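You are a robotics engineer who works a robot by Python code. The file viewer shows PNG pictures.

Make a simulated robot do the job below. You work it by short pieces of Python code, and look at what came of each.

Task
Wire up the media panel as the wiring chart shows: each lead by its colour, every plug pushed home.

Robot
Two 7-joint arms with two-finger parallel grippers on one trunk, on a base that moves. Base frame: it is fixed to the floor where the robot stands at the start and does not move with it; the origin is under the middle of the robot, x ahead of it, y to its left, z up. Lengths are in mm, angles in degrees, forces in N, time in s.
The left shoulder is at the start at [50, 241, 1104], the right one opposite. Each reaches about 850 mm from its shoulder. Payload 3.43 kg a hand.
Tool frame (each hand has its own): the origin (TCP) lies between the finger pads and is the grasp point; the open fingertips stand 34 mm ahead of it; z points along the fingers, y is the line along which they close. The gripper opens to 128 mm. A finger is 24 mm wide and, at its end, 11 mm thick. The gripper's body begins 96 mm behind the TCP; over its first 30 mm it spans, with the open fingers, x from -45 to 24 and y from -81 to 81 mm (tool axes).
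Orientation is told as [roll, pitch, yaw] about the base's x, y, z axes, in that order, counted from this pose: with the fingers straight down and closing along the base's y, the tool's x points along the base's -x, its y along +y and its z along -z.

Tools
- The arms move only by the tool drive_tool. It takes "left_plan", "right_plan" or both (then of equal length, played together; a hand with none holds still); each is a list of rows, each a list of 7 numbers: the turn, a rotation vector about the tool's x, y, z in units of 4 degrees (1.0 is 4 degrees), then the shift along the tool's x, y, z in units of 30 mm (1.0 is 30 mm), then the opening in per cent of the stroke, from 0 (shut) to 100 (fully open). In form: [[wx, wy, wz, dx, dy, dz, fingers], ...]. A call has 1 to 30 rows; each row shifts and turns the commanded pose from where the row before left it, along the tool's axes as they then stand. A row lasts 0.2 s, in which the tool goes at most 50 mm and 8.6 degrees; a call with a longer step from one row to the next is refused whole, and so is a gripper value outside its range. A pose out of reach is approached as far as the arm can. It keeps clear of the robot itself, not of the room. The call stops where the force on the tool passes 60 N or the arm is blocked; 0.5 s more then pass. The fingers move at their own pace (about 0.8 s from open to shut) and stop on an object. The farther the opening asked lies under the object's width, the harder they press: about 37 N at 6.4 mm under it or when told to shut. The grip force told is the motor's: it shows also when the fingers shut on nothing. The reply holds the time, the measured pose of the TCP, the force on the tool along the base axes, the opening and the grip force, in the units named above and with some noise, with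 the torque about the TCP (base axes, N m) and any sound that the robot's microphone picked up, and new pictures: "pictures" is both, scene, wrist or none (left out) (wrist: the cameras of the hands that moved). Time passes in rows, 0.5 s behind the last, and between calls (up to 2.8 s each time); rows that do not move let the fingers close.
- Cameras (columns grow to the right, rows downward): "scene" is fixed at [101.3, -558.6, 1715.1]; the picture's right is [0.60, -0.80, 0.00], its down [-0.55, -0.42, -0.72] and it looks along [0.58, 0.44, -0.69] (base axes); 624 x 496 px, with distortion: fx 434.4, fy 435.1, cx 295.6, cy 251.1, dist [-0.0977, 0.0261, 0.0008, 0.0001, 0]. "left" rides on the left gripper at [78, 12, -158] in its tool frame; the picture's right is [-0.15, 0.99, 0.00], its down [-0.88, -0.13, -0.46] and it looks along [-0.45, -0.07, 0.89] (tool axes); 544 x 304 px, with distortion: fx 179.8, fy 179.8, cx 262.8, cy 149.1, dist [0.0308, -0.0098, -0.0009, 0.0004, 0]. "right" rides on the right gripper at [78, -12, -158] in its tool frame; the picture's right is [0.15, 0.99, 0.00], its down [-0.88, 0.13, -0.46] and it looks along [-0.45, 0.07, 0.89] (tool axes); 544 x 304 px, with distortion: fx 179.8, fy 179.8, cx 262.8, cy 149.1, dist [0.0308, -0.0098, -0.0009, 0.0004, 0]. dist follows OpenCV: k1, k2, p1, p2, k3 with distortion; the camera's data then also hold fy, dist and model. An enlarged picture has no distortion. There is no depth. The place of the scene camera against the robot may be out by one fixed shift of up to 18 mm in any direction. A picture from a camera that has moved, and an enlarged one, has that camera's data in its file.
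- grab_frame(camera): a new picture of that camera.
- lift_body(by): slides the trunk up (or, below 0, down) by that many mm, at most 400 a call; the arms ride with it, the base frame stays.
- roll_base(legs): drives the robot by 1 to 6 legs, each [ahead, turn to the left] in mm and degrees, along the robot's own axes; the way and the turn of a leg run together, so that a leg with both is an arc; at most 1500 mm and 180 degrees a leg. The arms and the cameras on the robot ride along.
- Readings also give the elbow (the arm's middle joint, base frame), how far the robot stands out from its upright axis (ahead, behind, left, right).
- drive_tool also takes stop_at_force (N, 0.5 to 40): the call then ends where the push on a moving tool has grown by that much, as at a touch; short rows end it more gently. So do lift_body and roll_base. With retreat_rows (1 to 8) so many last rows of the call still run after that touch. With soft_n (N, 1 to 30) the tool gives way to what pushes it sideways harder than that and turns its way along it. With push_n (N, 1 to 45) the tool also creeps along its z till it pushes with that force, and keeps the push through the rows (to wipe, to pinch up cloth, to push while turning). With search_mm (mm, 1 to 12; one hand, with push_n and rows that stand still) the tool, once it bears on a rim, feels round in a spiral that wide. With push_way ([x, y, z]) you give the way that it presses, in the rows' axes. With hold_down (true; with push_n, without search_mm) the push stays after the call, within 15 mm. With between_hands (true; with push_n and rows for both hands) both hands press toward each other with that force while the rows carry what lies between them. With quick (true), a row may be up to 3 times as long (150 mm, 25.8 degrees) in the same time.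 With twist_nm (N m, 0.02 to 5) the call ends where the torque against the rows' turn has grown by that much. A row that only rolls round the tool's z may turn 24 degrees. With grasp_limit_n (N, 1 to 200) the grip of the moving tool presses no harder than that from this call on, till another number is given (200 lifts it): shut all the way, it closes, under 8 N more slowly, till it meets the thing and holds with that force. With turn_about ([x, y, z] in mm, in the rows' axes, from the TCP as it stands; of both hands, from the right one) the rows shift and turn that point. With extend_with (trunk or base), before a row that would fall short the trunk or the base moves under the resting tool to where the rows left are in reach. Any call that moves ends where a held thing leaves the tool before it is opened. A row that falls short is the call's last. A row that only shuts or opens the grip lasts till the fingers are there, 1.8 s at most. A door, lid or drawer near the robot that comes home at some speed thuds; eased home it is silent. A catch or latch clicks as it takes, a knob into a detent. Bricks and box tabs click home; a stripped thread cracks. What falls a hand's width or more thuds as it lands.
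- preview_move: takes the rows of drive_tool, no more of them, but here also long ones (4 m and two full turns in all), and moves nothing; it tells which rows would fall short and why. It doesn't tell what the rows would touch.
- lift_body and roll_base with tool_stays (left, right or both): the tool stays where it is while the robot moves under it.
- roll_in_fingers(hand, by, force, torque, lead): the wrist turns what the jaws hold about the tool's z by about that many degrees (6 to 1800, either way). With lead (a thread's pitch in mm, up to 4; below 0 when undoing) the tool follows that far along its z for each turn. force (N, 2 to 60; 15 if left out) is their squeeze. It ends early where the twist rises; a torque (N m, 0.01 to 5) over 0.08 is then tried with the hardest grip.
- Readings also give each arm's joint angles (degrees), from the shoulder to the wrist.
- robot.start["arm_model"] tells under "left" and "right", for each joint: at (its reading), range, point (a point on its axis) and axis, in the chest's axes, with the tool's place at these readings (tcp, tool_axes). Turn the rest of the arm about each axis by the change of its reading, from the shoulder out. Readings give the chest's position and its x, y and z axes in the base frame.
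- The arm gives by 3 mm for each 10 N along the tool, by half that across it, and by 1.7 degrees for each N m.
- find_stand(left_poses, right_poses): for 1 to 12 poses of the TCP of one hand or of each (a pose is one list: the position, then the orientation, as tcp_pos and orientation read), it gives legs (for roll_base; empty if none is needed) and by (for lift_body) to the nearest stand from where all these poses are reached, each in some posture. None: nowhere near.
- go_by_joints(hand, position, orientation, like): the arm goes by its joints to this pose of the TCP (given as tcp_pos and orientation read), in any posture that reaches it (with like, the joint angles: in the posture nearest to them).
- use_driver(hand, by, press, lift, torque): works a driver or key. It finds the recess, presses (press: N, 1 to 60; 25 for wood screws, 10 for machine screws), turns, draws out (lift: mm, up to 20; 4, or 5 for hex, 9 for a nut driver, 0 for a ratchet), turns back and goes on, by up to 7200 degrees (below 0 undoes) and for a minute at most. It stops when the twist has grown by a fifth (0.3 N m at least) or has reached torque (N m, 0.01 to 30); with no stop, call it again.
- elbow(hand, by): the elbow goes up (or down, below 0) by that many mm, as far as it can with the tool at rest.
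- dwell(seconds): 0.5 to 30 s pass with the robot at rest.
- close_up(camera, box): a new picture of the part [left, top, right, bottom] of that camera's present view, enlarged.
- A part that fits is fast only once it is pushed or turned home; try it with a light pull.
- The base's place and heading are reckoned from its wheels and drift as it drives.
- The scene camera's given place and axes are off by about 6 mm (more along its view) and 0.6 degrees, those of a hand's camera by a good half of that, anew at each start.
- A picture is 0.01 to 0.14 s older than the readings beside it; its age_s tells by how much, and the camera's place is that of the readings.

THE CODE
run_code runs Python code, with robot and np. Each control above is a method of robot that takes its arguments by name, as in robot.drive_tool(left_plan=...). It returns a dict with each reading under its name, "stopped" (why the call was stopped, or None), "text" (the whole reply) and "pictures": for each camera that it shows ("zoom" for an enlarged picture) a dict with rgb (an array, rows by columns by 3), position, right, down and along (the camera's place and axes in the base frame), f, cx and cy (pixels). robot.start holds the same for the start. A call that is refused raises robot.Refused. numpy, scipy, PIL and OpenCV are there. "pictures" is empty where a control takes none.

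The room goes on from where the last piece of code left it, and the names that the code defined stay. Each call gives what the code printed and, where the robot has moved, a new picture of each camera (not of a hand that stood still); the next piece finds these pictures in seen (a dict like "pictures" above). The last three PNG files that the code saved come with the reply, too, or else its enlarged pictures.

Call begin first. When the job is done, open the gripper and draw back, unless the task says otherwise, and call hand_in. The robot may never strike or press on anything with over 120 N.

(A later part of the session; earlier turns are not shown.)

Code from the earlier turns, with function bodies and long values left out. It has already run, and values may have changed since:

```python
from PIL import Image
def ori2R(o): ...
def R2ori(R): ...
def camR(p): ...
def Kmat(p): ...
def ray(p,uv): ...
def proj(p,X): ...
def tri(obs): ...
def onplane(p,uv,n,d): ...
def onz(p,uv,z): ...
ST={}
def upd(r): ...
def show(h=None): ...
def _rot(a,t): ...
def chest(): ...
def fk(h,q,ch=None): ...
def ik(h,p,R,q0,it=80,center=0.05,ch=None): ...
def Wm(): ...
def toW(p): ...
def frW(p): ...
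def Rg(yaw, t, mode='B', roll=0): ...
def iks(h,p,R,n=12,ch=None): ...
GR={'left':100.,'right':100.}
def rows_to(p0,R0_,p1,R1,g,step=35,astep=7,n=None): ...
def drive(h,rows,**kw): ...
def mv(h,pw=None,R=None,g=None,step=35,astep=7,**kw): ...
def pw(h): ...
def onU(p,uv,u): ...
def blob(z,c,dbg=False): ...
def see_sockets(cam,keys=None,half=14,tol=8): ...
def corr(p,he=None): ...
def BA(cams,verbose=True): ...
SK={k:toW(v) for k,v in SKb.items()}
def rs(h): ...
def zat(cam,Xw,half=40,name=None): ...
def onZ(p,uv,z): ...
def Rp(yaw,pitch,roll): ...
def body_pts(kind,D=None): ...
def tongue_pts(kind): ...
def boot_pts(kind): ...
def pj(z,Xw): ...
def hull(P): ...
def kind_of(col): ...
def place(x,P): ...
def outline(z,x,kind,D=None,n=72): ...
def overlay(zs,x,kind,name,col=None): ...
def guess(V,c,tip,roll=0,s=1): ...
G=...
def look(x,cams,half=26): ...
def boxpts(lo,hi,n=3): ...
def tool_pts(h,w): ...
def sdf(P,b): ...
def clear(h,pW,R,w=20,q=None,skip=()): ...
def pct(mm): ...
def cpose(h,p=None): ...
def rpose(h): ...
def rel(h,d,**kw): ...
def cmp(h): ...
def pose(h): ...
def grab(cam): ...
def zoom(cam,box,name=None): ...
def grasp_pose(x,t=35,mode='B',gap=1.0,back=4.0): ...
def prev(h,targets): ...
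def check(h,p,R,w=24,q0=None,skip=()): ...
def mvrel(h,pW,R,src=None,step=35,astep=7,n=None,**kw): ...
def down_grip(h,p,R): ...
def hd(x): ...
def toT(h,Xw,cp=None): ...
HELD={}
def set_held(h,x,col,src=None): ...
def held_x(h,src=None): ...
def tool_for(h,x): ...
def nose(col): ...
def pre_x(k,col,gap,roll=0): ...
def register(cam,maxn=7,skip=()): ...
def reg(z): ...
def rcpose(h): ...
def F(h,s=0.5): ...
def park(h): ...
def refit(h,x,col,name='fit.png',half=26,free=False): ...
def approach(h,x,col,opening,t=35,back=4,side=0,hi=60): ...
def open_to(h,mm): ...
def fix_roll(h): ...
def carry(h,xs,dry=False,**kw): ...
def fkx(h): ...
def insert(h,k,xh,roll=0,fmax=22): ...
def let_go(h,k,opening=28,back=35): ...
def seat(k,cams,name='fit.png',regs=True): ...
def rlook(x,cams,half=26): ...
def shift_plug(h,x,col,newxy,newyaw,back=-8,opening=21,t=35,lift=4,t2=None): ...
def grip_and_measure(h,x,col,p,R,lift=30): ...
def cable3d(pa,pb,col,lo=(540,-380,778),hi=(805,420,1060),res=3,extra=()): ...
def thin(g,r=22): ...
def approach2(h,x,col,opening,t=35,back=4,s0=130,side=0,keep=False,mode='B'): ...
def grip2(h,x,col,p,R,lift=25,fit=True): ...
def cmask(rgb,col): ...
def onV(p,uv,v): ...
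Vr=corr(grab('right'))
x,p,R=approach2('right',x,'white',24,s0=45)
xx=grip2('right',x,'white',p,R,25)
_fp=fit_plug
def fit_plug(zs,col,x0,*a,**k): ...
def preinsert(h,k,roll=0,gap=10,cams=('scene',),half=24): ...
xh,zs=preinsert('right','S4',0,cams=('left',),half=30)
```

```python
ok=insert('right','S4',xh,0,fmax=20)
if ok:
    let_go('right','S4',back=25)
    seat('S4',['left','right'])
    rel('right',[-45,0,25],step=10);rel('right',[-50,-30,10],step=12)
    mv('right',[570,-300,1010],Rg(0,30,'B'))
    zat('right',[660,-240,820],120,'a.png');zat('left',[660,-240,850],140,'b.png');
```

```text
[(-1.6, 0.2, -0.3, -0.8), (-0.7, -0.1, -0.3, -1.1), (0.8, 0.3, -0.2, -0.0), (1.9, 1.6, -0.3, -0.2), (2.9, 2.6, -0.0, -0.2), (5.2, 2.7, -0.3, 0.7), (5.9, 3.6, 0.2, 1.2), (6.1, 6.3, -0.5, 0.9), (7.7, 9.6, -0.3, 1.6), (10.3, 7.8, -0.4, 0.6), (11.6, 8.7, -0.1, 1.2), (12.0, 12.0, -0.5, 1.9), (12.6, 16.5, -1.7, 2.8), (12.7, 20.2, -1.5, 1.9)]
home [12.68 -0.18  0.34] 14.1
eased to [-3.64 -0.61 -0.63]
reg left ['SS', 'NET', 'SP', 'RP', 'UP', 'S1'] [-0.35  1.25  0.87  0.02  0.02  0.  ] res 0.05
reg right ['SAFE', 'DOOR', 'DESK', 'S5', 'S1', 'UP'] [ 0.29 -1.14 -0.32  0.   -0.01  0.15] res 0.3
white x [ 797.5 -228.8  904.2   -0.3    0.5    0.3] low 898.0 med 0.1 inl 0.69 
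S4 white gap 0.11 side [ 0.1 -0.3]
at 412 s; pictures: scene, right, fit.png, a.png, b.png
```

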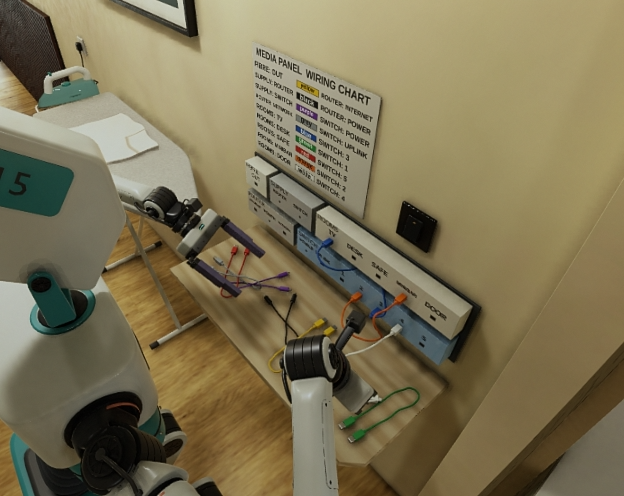

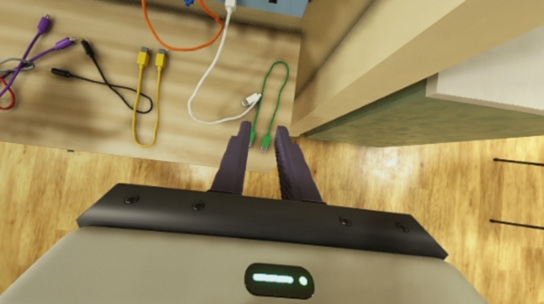

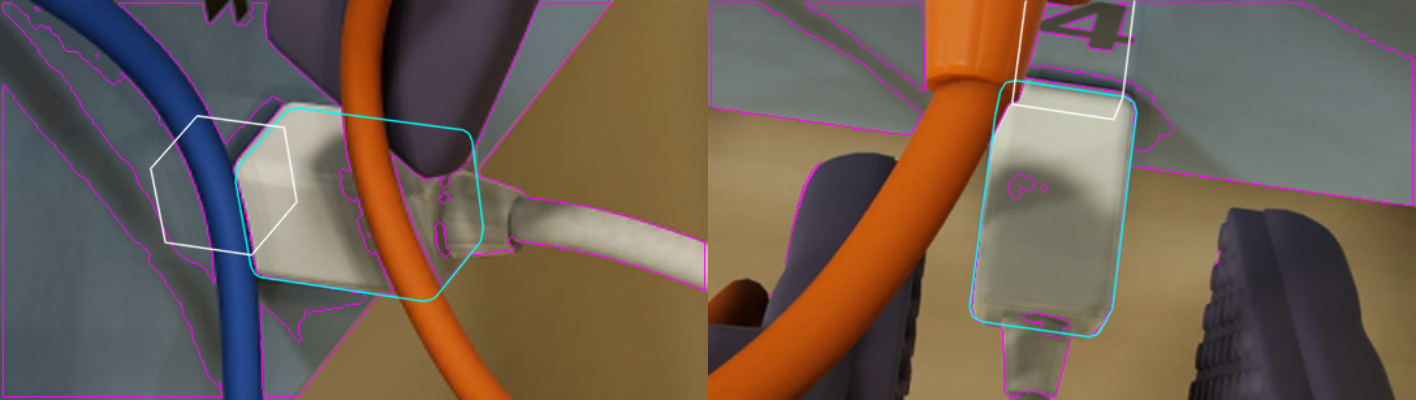

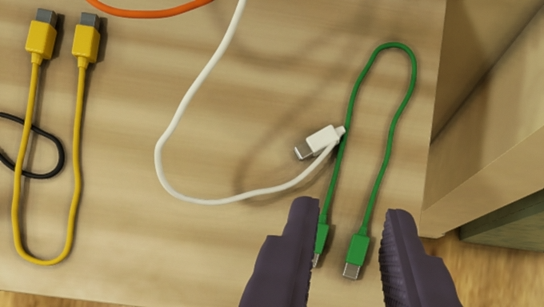

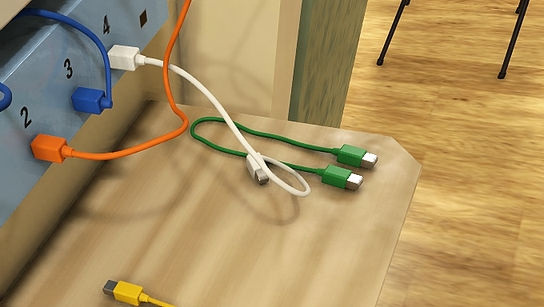

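```python
Vr=corr(grab('right'));G['w1']=guess(Vr,(251,99.5),(243,104.5));print(G['w1'])
zs=look(G['w1'],['right','left'],32)
G['w1']=fit_plug(zs,'white',G['w1'],name='a.png',sig=[5,5,1,10,3,5])
za=zat('right',[660,-240,820],120);zb=zat('left',[660,-240,850],140)
for a,b in[((340,131),(250,152))]: print(toW(tri([(za,a),(zb,b)])[0]))
g=cable3d(za,zb,'white',lo=(560,-330,778),hi=(780,-100,930));print(thin(g,18).tolist())
```

```text
[ 685.14 -274.73  786.    130.5     0.      0.  ]
white x [ 686.3 -278.4  787.1  127.8   -0.2    1.6] low 780.9 med 0.12 inl 0.77 
[ 696.96 -292.03  790.63]
[[772.0, -190.0, 788.0], [764.0, -184.0, 788.0], [759.0, -192.0, 802.0], [750.0, -192.0, 813.0], [749.0, -185.0, 800.0], [737.0, -186.0, 809.0], [736.0, -174.0, 785.0], [726.0, -176.0, 798.0], [721.0, -220.0, 899.0], [716.0, -180.0, 816.0], [710.0, -222.0, 912.0], [705.0, -212.0, 892.0], [711.0, -202.0, 864.0], [706.0, -183.0, 831.0], [701.0, -224.0, 924.0], [710.0, -174.0, 817.0], [695.0, -214.0, 906.0], [695.0, -289.0, 784.0], [696.0, -186.0, 849.0], [692.0, -285.0, 795.0], [690.0, -202.0, 885.0], [688.0, -153.0, 783.0], [685.0, -277.0, 787.0], [686.0, -218.0, 921.0], [685.0, -289.0, 820.0], [681.0, -273.0, 801.0], [684.0, -191.0, 869.0], [684.0, -135.0, 784.0], [685.0, -115.0, 784.0], [684.0, -104.0, 786.0], [681.0, -206.0, 903.0], [680.0, -161.0, 794.0], [679.0, -284.0, 832.0], [676.0, -266.0, 790.0], [678.0, -141.0, 799.0], [679.0, -121.0, 800.0], [678.0, -107.0, 801.0], [674.0, -192.0, 880.0], [679.0, -174.0, 784.0], [673.0, -159.0, 813.0], [673.0, -281.0, 794.0], [672.0, -274.0, 830.0], [673.0, -212.0, 922.0], [673.0, -148.0, 782.0], [673.0, -137.0, 818.0], [673.0, -118.0, 818.0], [674.0, -278.0, 849.0], [668.0, -268.0, 808.0], [674.0, -177.0, 804.0], [668.0, -171.0, 825.0], [673.0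, -107.0, 820.0], [666.0, -273.0, 781.0], [666.0, -204.0, 911.0], [665.0, -152.0, 829.0], [666.0, -131.0, 836.0], [667.0, -117.0, 837.0], [667.0, -262.0, 792.0], [661.0, -183.0, 867.0], [665.0, -152.0, 801.0], [671.0, -141.0, 784.0], [660.0, -279.0, 821.0], [657.0, -266.0, 840.0], [662.0, -261.0, 822.0], [659.0, -193.0, 893.0], [665.0, -182.0, 834.0], [660.0, -148.0, 847.0], [658.0, -273.0, 802.0], [658.0, -169.0, 841.0], [661.0, -128.0, 853.0], [653.0, -264.0, 786.0], [658.0, -206.0, 924.0], [659.0, -192.0, 853.0], [655.0, -156.0, 820.0], [660.0, -103.0, 863.0], [651.0, -275.0, 834.0], [655.0, -196.0, 909.0], [652.0, -173.0, 866.0], [652.0, -169.0, 879.0], [648.0, -266.0, 812.0], [647.0, -161.0, 838.0], [652.0, -153.0, 858.0], [651.0, -154.0, 887.0], [654.0, -136.0, 867.0], [651.0, -195.0, 883.0], [647.0, -181.0, 894.0], [643.0, -255.0, 795.0], [644.0, -250.0, 782.0], [645.0, -167.0, 906.0], [647.0, -151.0, 903.0], [640.0, -266.0, 836.0], [644.0, -131.0, 913.0], [643.0, -159.0, 918.0], [636.0, -168.0, 852.0], [635.0, -148.0, 783.0], [636.0, -109.0, 784.0], [635.0, -251.0, 815.0], [635.0, -239.0, 795.0], [634.0, -176.0, 877.0], [629.0, -171.0, 860.0], [641.0, -138.0, 924.0], [641.0, -112.0, 926.0], [631.0, -257.0, 845.0], [630.0, -127.0, 786.0], [630.0, -118.0, 801.0], [628.0, -104.0, 798.0], [630.0, -233.0, 810.0], [628.0, -220.0, 792.0], [626.0, -183.0, 895.0], [626.0, -155.0, 794.0], [627.0, -240.0, 831.0], [623.0, -146.0, 811.0], [623.0, -129.0, 813.0], [623.0, -113.0, 818.0], [623.0, -221.0, 819.0], [621.0, -208.0, 783.0], [622.0, -244.0, 853.0], [618.0, -192.0, 784.0], [618.0, -173.0, 784.0], [617.0, -174.0, 851.0], [617.0, -148.0, 783.0], [616.0, -142.0, 829.0], [616.0, -135.0, 793.0], [616.0, -123.0, 832.0], [618.0, -114.0, 784.0], [618.0, -118.0, 890.0], [617.0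, -231.0, 856.0], [614.0, -214.0, 803.0], [614.0, -197.0, 798.0], [614.0, -179.0, 800.0], [616.0, -177.0, 873.0], [614.0, -169.0, 812.0], [615.0, -156.0, 865.0], [614.0, -252.0, 783.0], [613.0, -207.0, 823.0], [613.0, -152.0, 882.0], [610.0, -139.0, 875.0], [612.0, -125.0, 903.0], [609.0, -127.0, 846.0], [613.0, -117.0, 799.0], [611.0, -106.0, 849.0], [613.0, -103.0, 796.0], [612.0, -108.0, 813.0], [608.0, -226.0, 866.0], [606.0, -216.0, 844.0], [609.0, -195.0, 816.0], [609.0, -188.0, 834.0], [608.0, -186.0, 892.0], [608.0, -162.0, 791.0], [607.0, -161.0, 827.0], [609.0, -161.0, 904.0], [608.0, -136.0, 782.0], [609.0, -114.0, 825.0], [607.0, -109.0, 904.0], [607.0, -254.0, 817.0], [611.0, -246.0, 791.0], [610.0, -214.0, 784.0], [606.0, -149.0, 806.0], [606.0, -138.0, 922.0], [608.0, -134.0, 819.0], [604.0, -108.0, 867.0], [604.0, -258.0, 839.0], [605.0, -217.0, 811.0], [603.0, -215.0, 867.0], [602.0, -193.0, 861.0], [602.0, -173.0, 841.0], [604.0, -148.0, 842.0], [602.0, -124.0, 887.0], [606.0, -121.0, 816.0], [603.0, -116.0, 922.0], [601.0, -255.0, 850.0], [604.0, -229.0, 835.0], [601.0, -209.0, 879.0], [607.0, -197.0, 784.0], [599.0, -196.0, 882.0], [607.0, -184.0, 784.0], [604.0, -178.0, 810.0], [601.0, -166.0, 857.0], [599.0, -171.0, 902.0], [599.0, -172.0, 878.0], [604.0, -150.0, 784.0], [602.0, -147.0, 861.0], [600.0, -146.0, 894.0], [605.0, -138.0, 795.0], [604.0, -128.0, 838.0], [602.0, -126.0, 864.0], [608.0, -114.0, 784.0], [601.0, -231.0, 856.0], [605.0, -208.0, 800.0], [597.0, -153.0, 913.0], [602.0, -104.0, 848.0], [602.0, -252.0, 778.0], [601.0, -203.0, 825.0], [599.0, -165.0, 820.0], [599.0, -152.0, 820.0], [600.0, -144.0, 876.0], [597.0, -130.0, 912.0], [600.0, -112.0, 878.0], [599.0, -108.0, 901.0], [602.0, -108.0, 856.0], [598.0, -230.0, 869.0], [599.0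, -211.0, 847.0], [594.0, -186.0, 892.0], [599.0, -188.0, 835.0], [596.0, -162.0, 845.0], [599.0, -114.0, 916.0], [594.0, -184.0, 868.0], [594.0, -166.0, 897.0], [594.0, -138.0, 925.0], [580.0, -143.0, 784.0], [579.0, -124.0, 786.0], [576.0, -167.0, 784.0], [576.0, -158.0, 800.0], [576.0, -159.0, 818.0], [576.0, -136.0, 800.0], [577.0, -123.0, 810.0], [576.0, -112.0, 797.0], [575.0, -108.0, 815.0], [574.0, -193.0, 805.0], [573.0, -190.0, 783.0], [573.0, -180.0, 820.0], [569.0, -177.0, 794.0], [573.0, -171.0, 841.0], [573.0, -157.0, 855.0], [572.0, -151.0, 833.0], [573.0, -142.0, 867.0], [572.0, -138.0, 823.0], [573.0, -134.0, 842.0], [574.0, -121.0, 884.0], [571.0, -119.0, 829.0], [573.0, -114.0, 866.0], [573.0, -104.0, 839.0], [570.0, -231.0, 789.0], [569.0, -212.0, 785.0], [569.0, -202.0, 843.0], [568.0, -203.0, 823.0], [569.0, -190.0, 861.0], [570.0, -193.0, 882.0], [570.0, -180.0, 895.0], [568.0, -170.0, 872.0], [570.0, -163.0, 903.0], [568.0, -155.0, 884.0], [569.0, -142.0, 897.0], [571.0, -141.0, 919.0], [568.0, -131.0, 855.0], [570.0, -127.0, 906.0], [568.0, -114.0, 846.0], [571.0, -106.0, 890.0], [575.0, -310.0, 798.0], [574.0, -309.0, 812.0], [566.0, -237.0, 840.0], [567.0, -233.0, 814.0], [565.0, -221.0, 828.0], [566.0, -218.0, 803.0], [567.0, -214.0, 871.0], [565.0, -106.0, 855.0], [565.0, -235.0, 858.0], [564.0, -222.0, 852.0], [563.0, -187.0, 835.0], [564.0, -152.0, 786.0], [564.0, -131.0, 788.0], [569.0, -119.0, 922.0], [565.0, -284.0, 785.0], [564.0, -285.0, 804.0], [564.0, -285.0, 822.0], [565.0, -285.0, 833.0], [562.0, -198.0, 793.0], [563.0, -170.0, 806.0], [562.0, -165.0, 826.0], [563.0, -147.0, 807.0], [562.0, -150.0, 845.0], [562.0, -137.0, 874.0], [561.0, -226.0, 867.0], [561.0, -203.0, 858.0], [561.0, -194.0, 885.0], [561.0, -176.0, 853.0], [561.0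, -175.0, 883.0], [562.0, -178.0, 783.0], [561.0, -159.0, 868.0], [561.0, -156.0, 906.0], [563.0, -128.0, 807.0], [563.0, -116.0, 815.0], [563.0, -117.0, 794.0], [566.0, -111.0, 906.0], [564.0, -102.0, 811.0], [561.0, -229.0, 796.0], [561.0, -223.0, 781.0], [561.0, -211.0, 818.0], [560.0, -207.0, 836.0], [561.0, -191.0, 813.0], [561.0, -141.0, 825.0], [561.0, -128.0, 838.0], [561.0, -132.0, 893.0], [561.0, -109.0, 837.0], [561.0, -119.0, 864.0], [563.0, -117.0, 880.0], [560.0, -234.0, 830.0], [560.0, -211.0, 779.0], [560.0, -195.0, 778.0], [560.0, -191.0, 869.0], [560.0, -172.0, 899.0], [560.0, -165.0, 790.0], [560.0, -156.0, 889.0], [560.0, -139.0, 857.0], [560.0, -141.0, 918.0], [560.0, -102.0, 844.0]]
at 412 s; pictures: a.png
```

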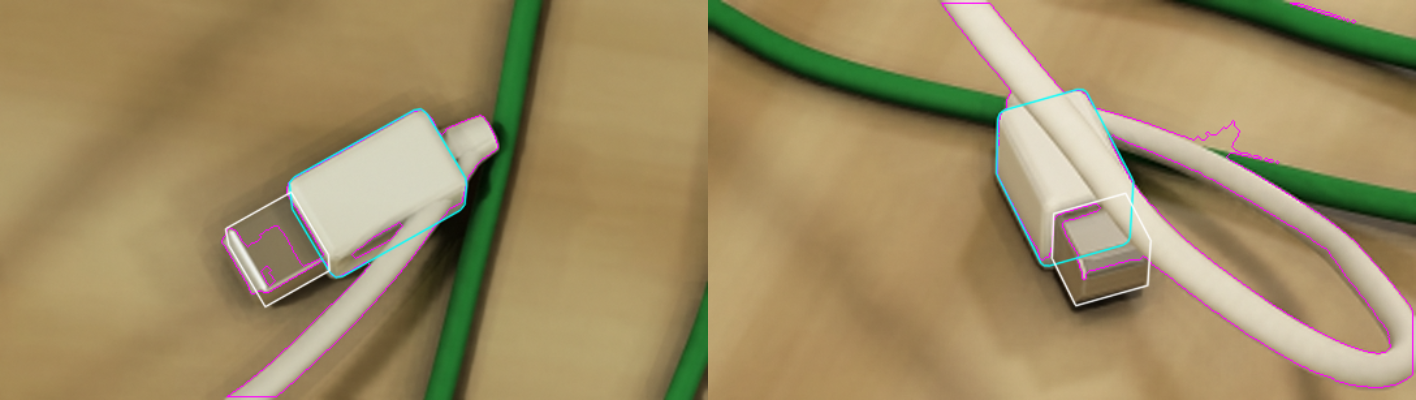

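```python
def epi(za,uva,zb,curve,zr=(781,900)):
    C=np.array(curve,float);C=np.concatenate([np.linspace(a,b,30) for a,b in zip(C[:-1],C[1:])])
    best=min(((np.linalg.norm(C-pj(zb,onZ(za,uva,z)[None])[0],axis=1).min(),z) for z in np.arange(*zr,.5)))
    return onZ(za,uva,best[1]),round(best[0],1)
cur=[(262,157),(280,165),(296,174),(306,185),(308,193),(300,194)]
for uv in[(315,167),(300,182),(280,191),(250,196)]: print(epi(za,uv,zb,cur,(781,850)))
Image.fromarray(za['rgb']).resize((1088,614),Image.LANCZOS).save('a.png');Image.fromarray(zb['rgb']).resize((1088,614),Image.LANCZOS).save('b.png')
```

```text
(array([ 660.26, -275.16,  795.  ]), 0.3)
(array([ 645.19, -264.59,  798.  ]), 0.0)
(array([ 634.07, -249.93,  804.5 ]), 0.3)
(array([ 624.43, -228.59,  816.5 ]), 0.2)
at 412 s; pictures: a.png, b.png
```

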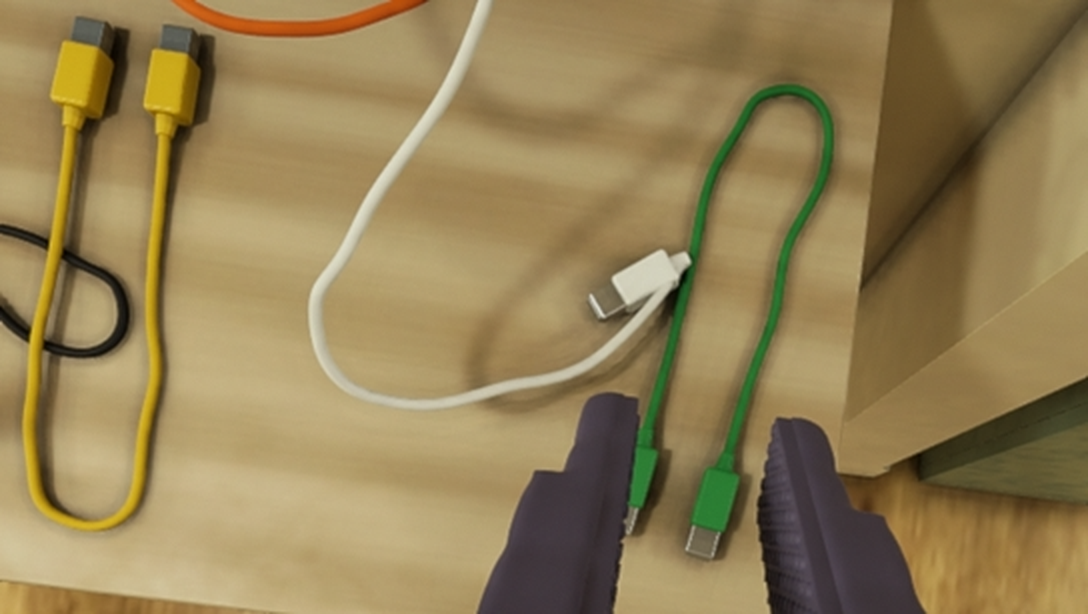

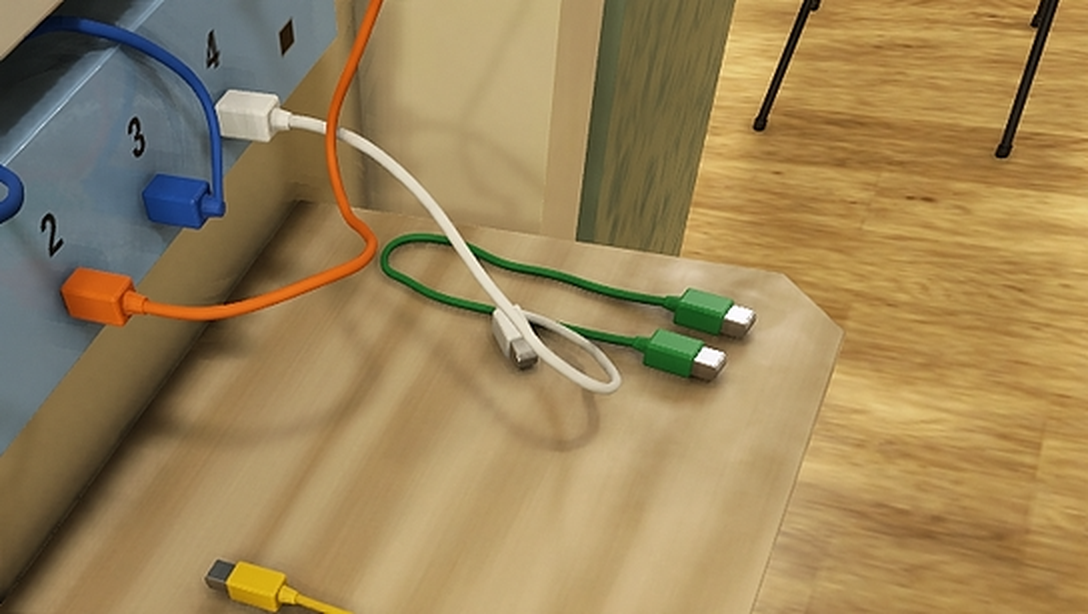

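```python
def tip2tcp(X,R,dz=34): return np.array(X,float)-Wm().T@R[:,2]*dz
R=Rg(-42,15,'B');pc_=tip2tcp([645,-264.6,791],R);GR['right']=pct(18)
check('right',pc_,R,18)
mv('right',pc_+[-30,-10,110],R);mv('right',pc_+[0,0,35],R,step=15);mv('right',pc_,R,step=5,stop_at_force=4)
zat('right',[650,-266,795],45,'a.png')
open_to('right',2.5);show('right')
rel('right',[0,12,62],step=8);robot.dwell(seconds=1)
zat('left',[670,-270,820],70,'b.png');zat('right',[680,-270,820],60,'c.png');
```

```text
right q [  89.   49.  -98.  104. -108.   83.   97.] err 0.0 margin 32 elbow [ 398. -442. 1098.] [(31, 'fing', 'table'), (81, 'cam', 'pl_MINI'), (87, 'body', 'pl_S3')]
right [570.8, -385.9, 823.1] [0.2, 15.1, 126.2] F [-0.3, -0.8, 0.5] w 4.1 g 6.5 q [91.8, 48.8, -101.2, 103.6, -106.3, 81.9, 97.0]
at 422 s; pictures: scene, right, a.png, b.png, c.png
```

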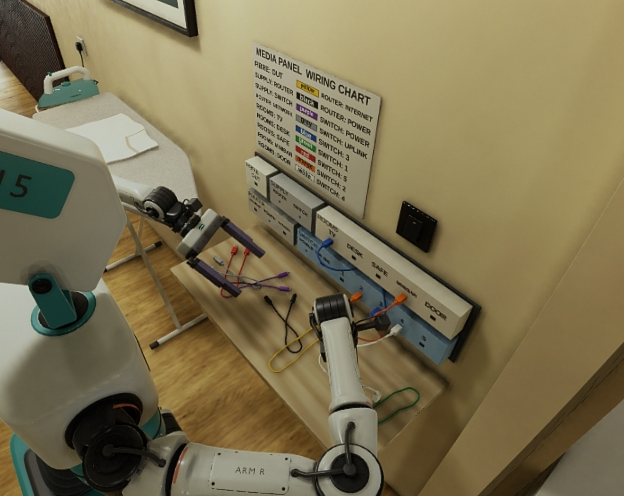

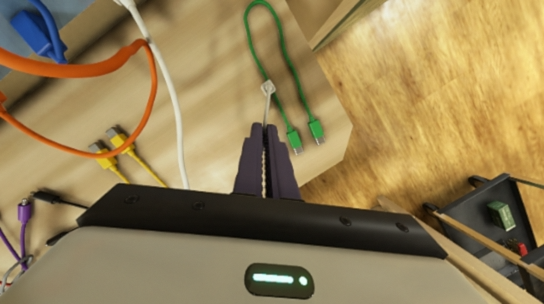

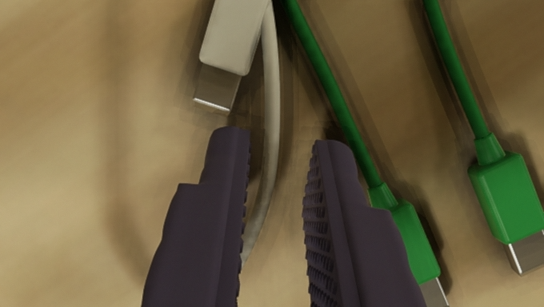

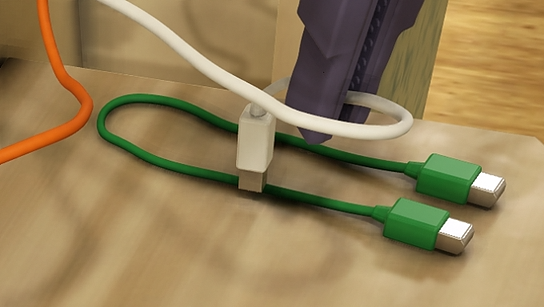

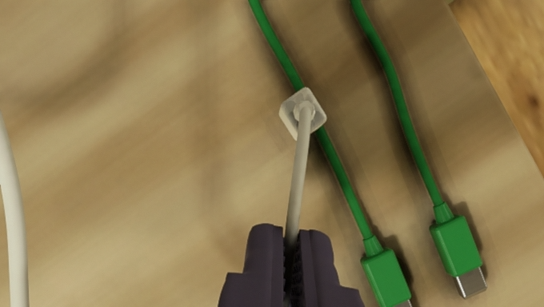

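```python
za=zat('right',[680,-270,820],60);zb=zat('left',[670,-270,820],70)
X,e=tri([(za,(304,108)),(zb,(257,106))]);boot=toW(X);print(boot,e)
p0,Ra=pose('right');bt=Ra.T@(X-p0)
def boot_to(X,yaw,**kw):
    R=Rg(yaw,15,'B');return mv('right',np.array(X,float)-toW(R@bt),R,step=6,astep=4,**kw)
print(tip2tcp(pw('right'),Ra,-34))
boot_to([695,-245,boot[2]+8],-15);robot.dwell(seconds=1)
for X in([695,-245,824],[680,-242,818],[664,-238,804],[655,-236,792]): 
    boot_to(X,-15,stop_at_force=4)
    if ST['stopped']: break
print(pw('right'));rel('right',[-12,3,0],step=4)
open_to('right',18);rel('right',[-15,0,45],step=10)
zat('left',[670,-240,800],60,'b.png');zat('right',[670,-240,790],50,'c.png');
```

```text
[ 685.39 -289.02  827.48] [0.97, 0.97]
[ 645.69 -253.41  851.91]
[ 594.74 -219.66  849.83]
at 433 s; pictures: scene, right, b.png, c.png
```

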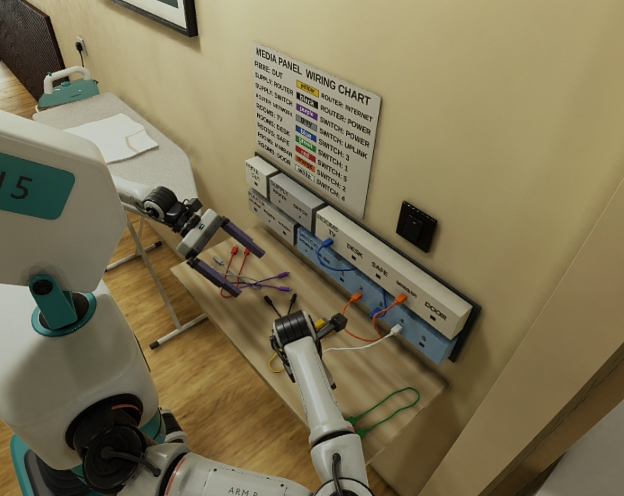

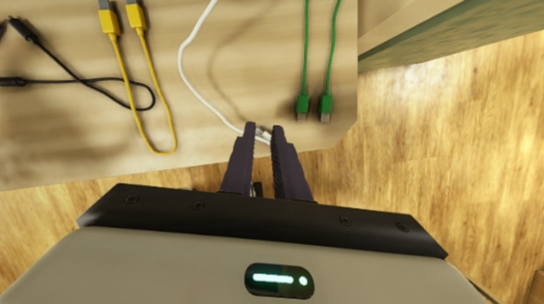

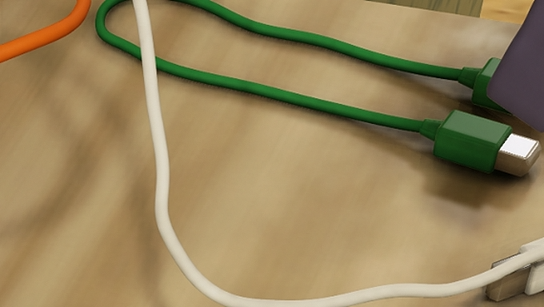

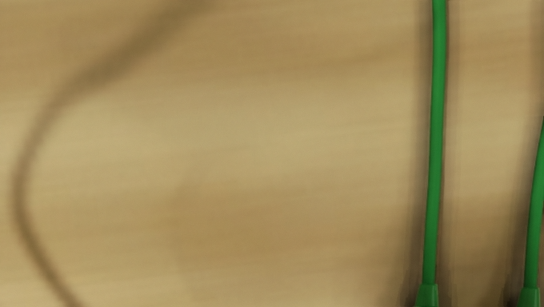

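```python
rel('right',[-10,-60,60]);mv('right',[560,-300,980],Rg(0,20,'B'))
za=zat('right',[590,-220,800],100,'a.png');zb=zat('left',[600,-210,820],110,'b.png');zat('right',[550,-235,790],40,'c.png');
```

```text
at 436 s; pictures: scene, right, a.png, b.png, c.png
```

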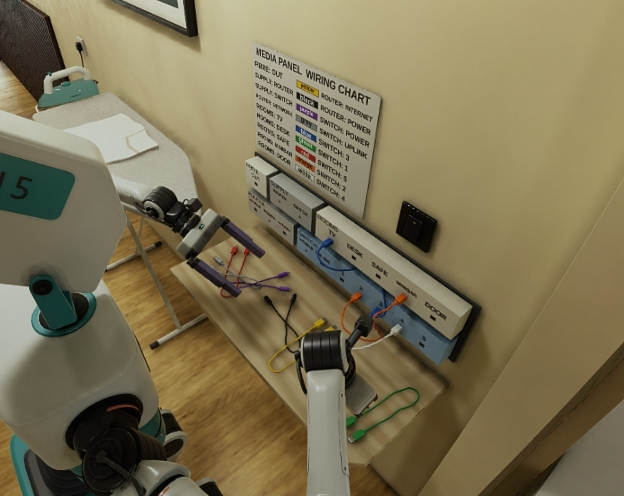

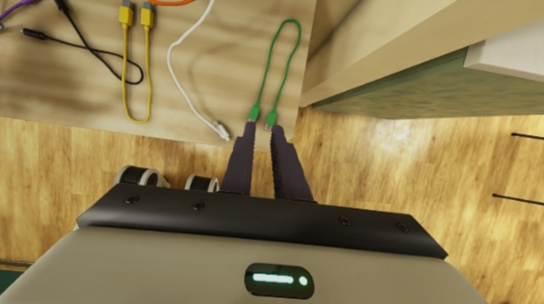

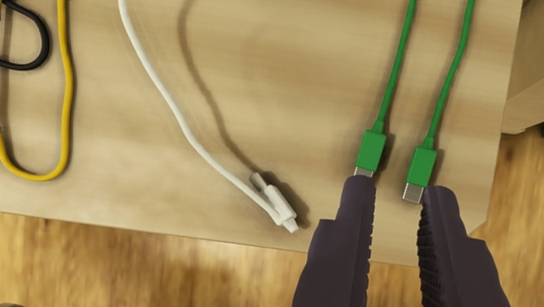

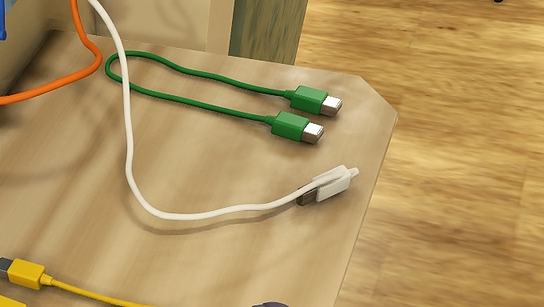

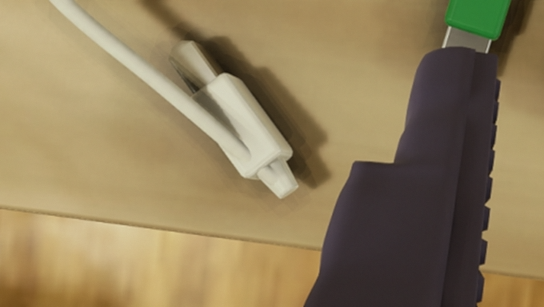

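```python
X,e=tri([(za,(277,204)),(zb,(330,185))]);print(toW(X),e)
a=onZ(za,(256,178),790);b=onZ(za,(292,227),790);d=a-b;x0=np.r_[toW(X)[:2],788,np.degrees(np.arctan2(d[1],d[0])),0,90];print(x0)
G['w1']=fit_plug(look(x0,['right','left'],32),'white',x0,name='a.png',sig=[3,3,2,10,5,30])
cur=[(165,217),(215,215),(262,206),(300,192),(335,175)]
for uv in[(262,203),(240,184),(215,165),(190,138)]: print(epi(za,uv,zb,cur,(781,850)))
```

```text
[ 556.9  -226.4   788.37] [0.05, 0.05]
[ 556.9  -226.4   788.     43.16    0.     90.  ]
white x [ 556.4 -225.9  791.5   44.6   -4.7   86.7] low 782.8 med 0.17 inl 0.79 
(array([ 556.94, -219.07,  802.5 ]), 0.0)
(array([ 567.22, -204.07,  804.  ]), 0.3)
(array([ 577.02, -187.97,  807.  ]), 0.5)
(array([ 591.46, -171.6 ,  809.  ]), 0.2)
at 436 s; pictures: a.png
```

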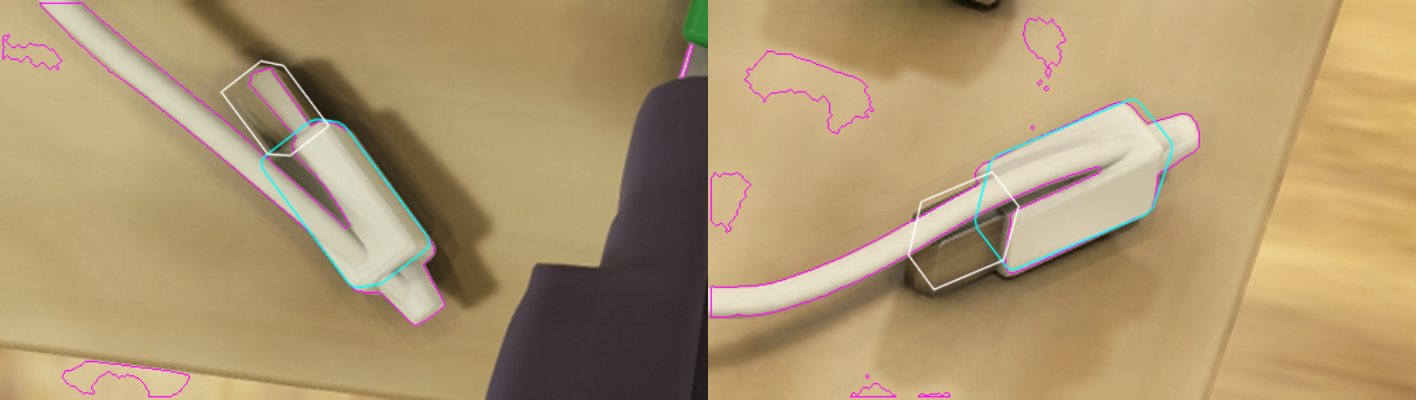

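```python
mv('right',[520,-400,1000],Rg(10,30,'B'))
Rl=Rg(-125,18,'B');pl=tip2tcp([577,-188,800],Rl)
ql=check('left',pl,Rl,18);print(prev('left',[(pl+[0,80,140],Rg(-95,25,'B')),(pl+[0,0,50],Rl),(pl,Rl),(pl+[0,35,95],Rl)]))
for hh in(40,70,100):
    Rr=Rg(hh,55,'A');pr=tip2tcp([540,-205,860],Rr);print(hh);check('right',pr,Rr,24,q0=[70,80,-70,120,-70,30,-130])
    for o in iks('right',frW(pr),Rr,6)[:2]: print('   ',o[0].round(),round(o[1]),o[2].round())
```

```text
left q [ 85. -17. -91.  48. -78.  78. -60.] err 0.0 margin 6 elbow [ 490.  149. 1074.] [(39, 'fing', 'table'), (81, 'body', 'pl_S3'), (95, 'body', 'pl_S2')]
every row is in reach
40
right q [  16.  105.  -46.  141. -138.    7. -144.] err 0.0 margin 3 elbow [ 173. -515. 1167.] [(84, 'fing', 'table'), (126, 'body', 'table'), (161, 'cam', 'table')]
    [ -14.   26.   26.  141. -111.   83.  154.] 3 [ 136. -352.  827.]
    [-23.  42.  24. 141.  73. -66. -20.] 3 [ 110. -424.  885.]
70
right q [  45.   90.  -61.  117.  -43.   44. -172.] err 82.1 margin 0 elbow [ 196. -523. 1094.] [(84, 'fing', 'table'), (110, 'cam', 'table'), (121, 'body', 'table')]
    [ -7.  59.  10. 117. 107. -71. -54.] 27 [ 180. -480.  943.]
    [-18.  88.   3. 117. -46.  45. 108.] 27 [ 193. -522. 1085.]
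100
right q [  28.   31.    6.   88.  -84.  115. -172.] err 108.4 margin 0 elbow [ 323. -378.  874.] [(84, 'fing', 'table'), (84, 'wrist', 'post'), (101, 'fore', 'post')]
    [ 63.  70. -71.  92. -44.  79.  90.] 36 [ 290. -501. 1050.]
at 437 s; pictures: scene, right
```

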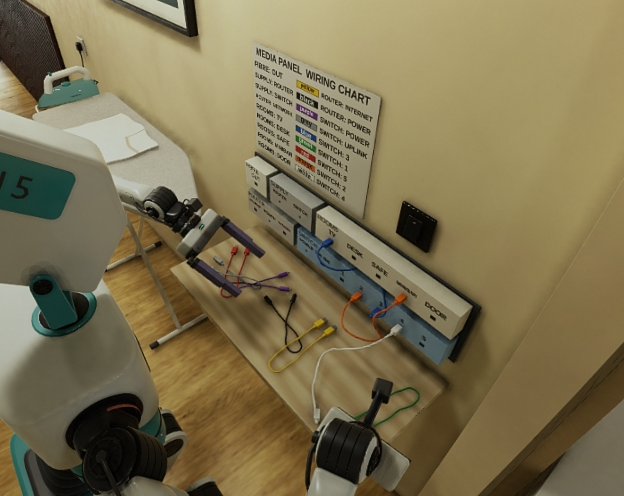

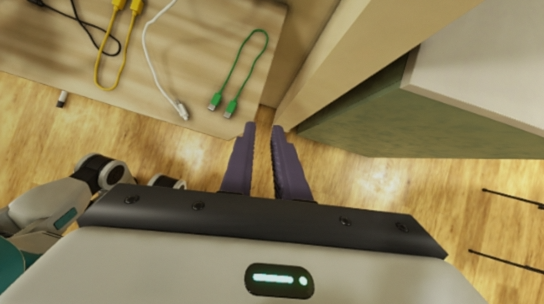

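```python
Rl=Rg(-125,8,'B');pl=tip2tcp([577,-188,799],Rl);check('left',pl,Rl,18)
GR['left']=pct(20)
mv('left',[530,-40,980],Rg(-95,25,'B'));mv('left',pl+[-15,15,70],Rl,step=20);mv('left',pl+[0,0,22],Rl,step=10)
zat('left',[570,-198,805],45,'a.png')
mv('left',pl,Rl,step=5,stop_at_force=4)
zat('left',[570,-198,805],45,'b.png')
open_to('left',2.0);show('left')
mv('left',pl+[0,15,70],Rl,step=8)
Rl2=Rg(-100,15,'B');mv('left',tip2tcp([580,-125,905],Rl2),Rl2,step=8,astep=3);robot.dwell(seconds=1.5);show('left')
za=zat('left',[565,-185,870],50);zb=zat('right',[565,-185,870],70,'c.png')
```

```text
left q [ 87. -23. -93.  43. -84.  82. -56.] err 10.4 margin 0 elbow [ 477.  121. 1084.] [(41, 'fing', 'table'), (96, 'body', 'pl_S3'), (100, 'body', 'pl_MINI')]
  >> left hand out of reach, approached as far as the arm can: row 1 (row 1: the arm would meet the robot's body; short by 10.0 mm and 0.0 degrees)
  !! off target by 53.3 mm 0.2 deg [95.4, -17.7, -89.8, 55.5, -78.9, 86.4, -49.9]
  >> left hand out of reach, approached as far as the arm can: row 1 (row 1: the arm would meet the robot's body; short by 4.0 mm and 0.0 degrees)
  !! off target by 73.9 mm 0.3 deg [95.4, -17.7, -89.8, 55.6, -78.9, 86.4, -49.8]
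left [518.2, -280.8, 903.2] [-0.3, 8.1, 42.9] F [0.8, 0.1, 0.2] w 0.1 g 28.7 q [95.4, -17.7, -89.7, 55.6, -78.9, 86.4, -49.8]
  >> left hand out of reach, approached as far as the arm can: row 1 (row 1: the arm would meet the robot's body; short by 8.0 mm and 0.0 degrees)
  !! off target by 14.9 mm 0.3 deg [95.4, -17.7, -89.7, 55.6, -78.9, 86.4, -49.8]
left [545.6, -234.2, 939.7] [0.1, 14.7, 68.2] F [-0.1, -0.3, -0.6] w 0.1 g 28.8 q [97.5, -1.2, -87.0, 74.2, -77.9, 81.1, -22.0]
at 447 s; pictures: scene, left, a.png, b.png, c.png
```

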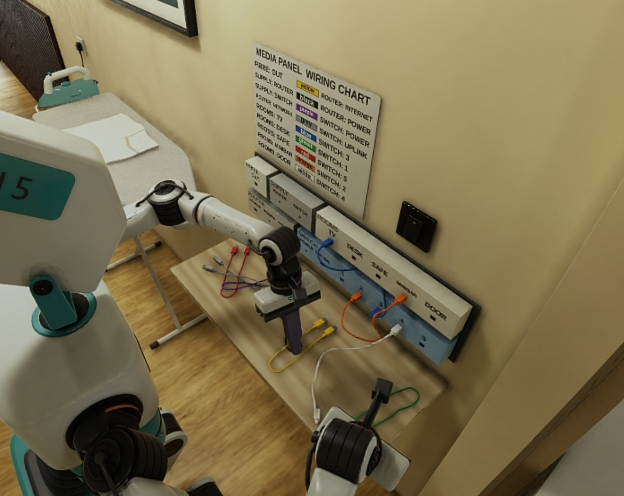

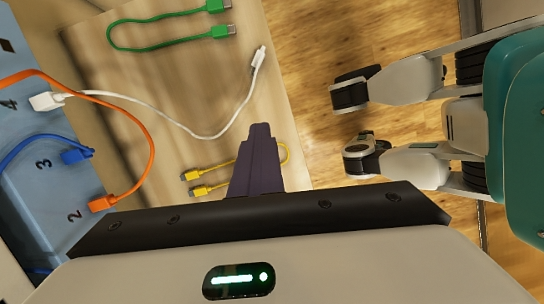

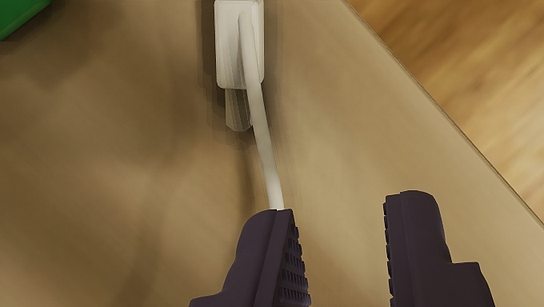

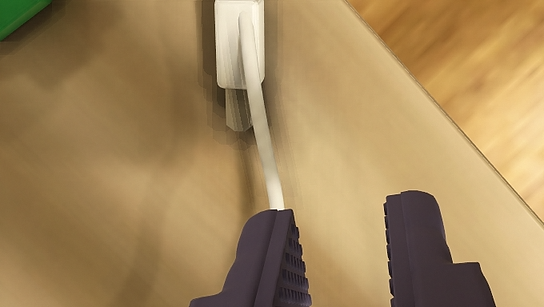

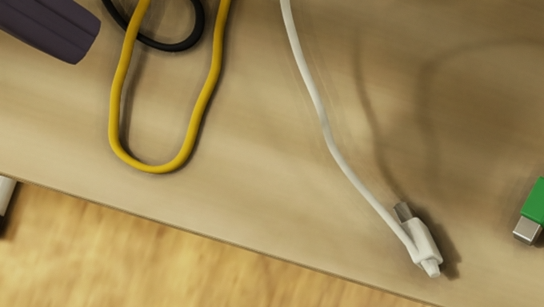

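```python
class Short(Exception): pass
_drive=drive
def drive(h,rows,**kw):
    r=_drive(h,rows,**kw)
    if 'out of reach' in r['text']: raise Short(r['text'].split('\n')[-1])
    return r
Rl=Rg(-120,24,'B');pl=tip2tcp([579,-186,802],Rl);check('left',pl,Rl,18)
GR['left']=pct(22)
print(prev('left',[(pl+[-10,15,70],Rl),(pl,Rl)]))
mv('left',pl+[-10,15,70],Rl,step=20);mv('left',pl+[0,0,22],Rl,step=10)
zat('left',[570,-198,805],45,'a.png')
mv('left',pl,Rl,step=5,stop_at_force=4)
zat('left',[570,-198,805],45,'b.png')
open_to('left',2.0);show('left')
mv('left',pl+[0,15,70],Rl,step=8)
Rl2=Rg(-100,22,'B');mv('left',tip2tcp([580,-125,905],Rl2),Rl2,step=8,astep=3);robot.dwell(seconds=1.5);show('left')
za=zat('left',[565,-185,870],50);zb=zat('right',[565,-185,870],70,'c.png')
```

```text
left q [ 83. -11. -90.  54. -77.  73. -56.] err 0.0 margin 12 elbow [ 500.  178. 1064.] [(39, 'fing', 'table'), (77, 'body', 'pl_S3'), (79, 'body', 'pl_S2')]
every row is in reach
left [537.7, -291.1, 833.7] [0.1, 24.0, 48.1] F [0.6, -1.0, -0.1] w 3.3 g 36.5 q [82.4, -11.3, -88.0, 53.8, -78.4, 74.4, -55.8]
left [547.7, -231.7, 936.0] [0.1, 22.3, 67.9] F [-0.1, -0.7, -0.7] w 3.3 g 37.3 q [93.9, 4.4, -84.7, 79.3, -78.3, 75.7, -23.4]
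at 458 s; pictures: scene, left, a.png, b.png, c.png
```

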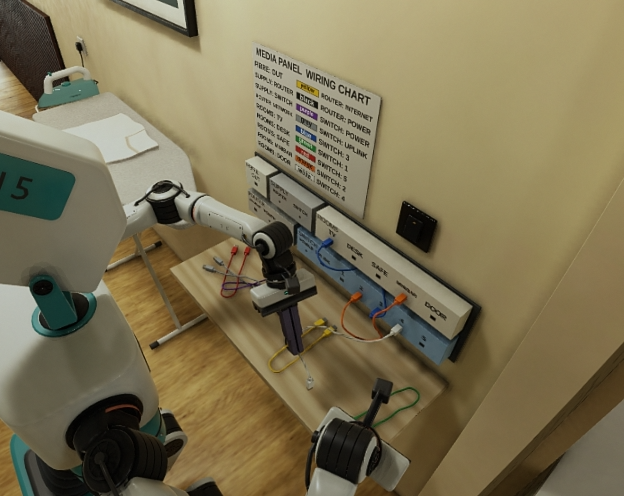

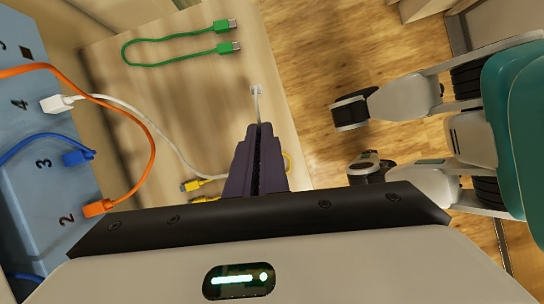

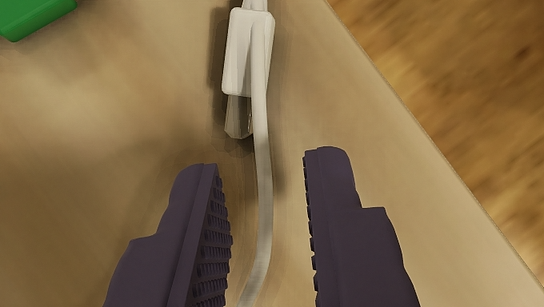

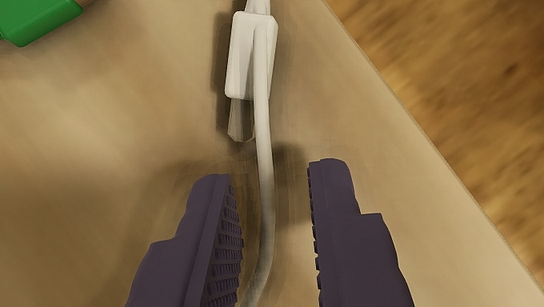

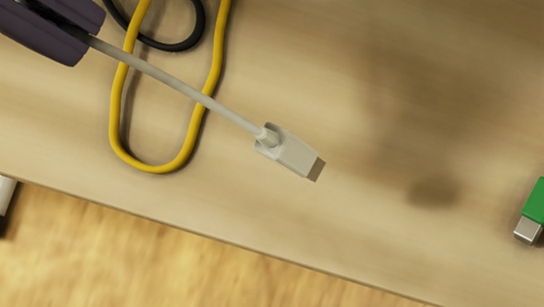

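```python
open_to('left',2.7);show('left');robot.dwell(seconds=2)
Vl=corr(grab('left'));Vr=corr(grab('right'));Sx=corr(grab('scene'))
X,e=tri([(Vl,(257,89)),(Sx,(310,385))]);c=toW(X);print(c,e)
zs=[zat(cm,c,30) for cm in('left','right','scene')]
best=None
for sp in(0,45,90,135):
    x=fit_plug(zs,'white',np.r_[c,sp,-90,0],table=False,sig=[5,5,5,40,2,.01],name=f'a{sp}.png')
```

```text
left [547.6, -231.8, 935.8] [0.1, 22.2, 67.7] F [0.9, 0.0, 0.3] w 3.3 g 37.5 q [93.9, 4.3, -84.7, 79.2, -78.3, 75.7, -23.5]
[ 569.43 -186.72  853.97] [0.79, 0.79]
white x [ 571.1 -182.8  855.8    7.7  -90.8    0. ] low 843.2 med 0.45 inl 0.54 
white x [ 571.1 -182.8  855.8    7.7  -90.9    0. ] low 843.2 med 0.44 inl 0.54 
white x [ 571.2 -182.8  855.2   81.1  -91.4   -0. ] low 842.5 med 0.21 inl 0.68 
white x [ 569.8 -187.8  864.9  142.   -92.     0. ] low 852.2 med 0.97 inl 0.46
at 461 s; pictures: scene, a45.png, a90.png, a135.png
```

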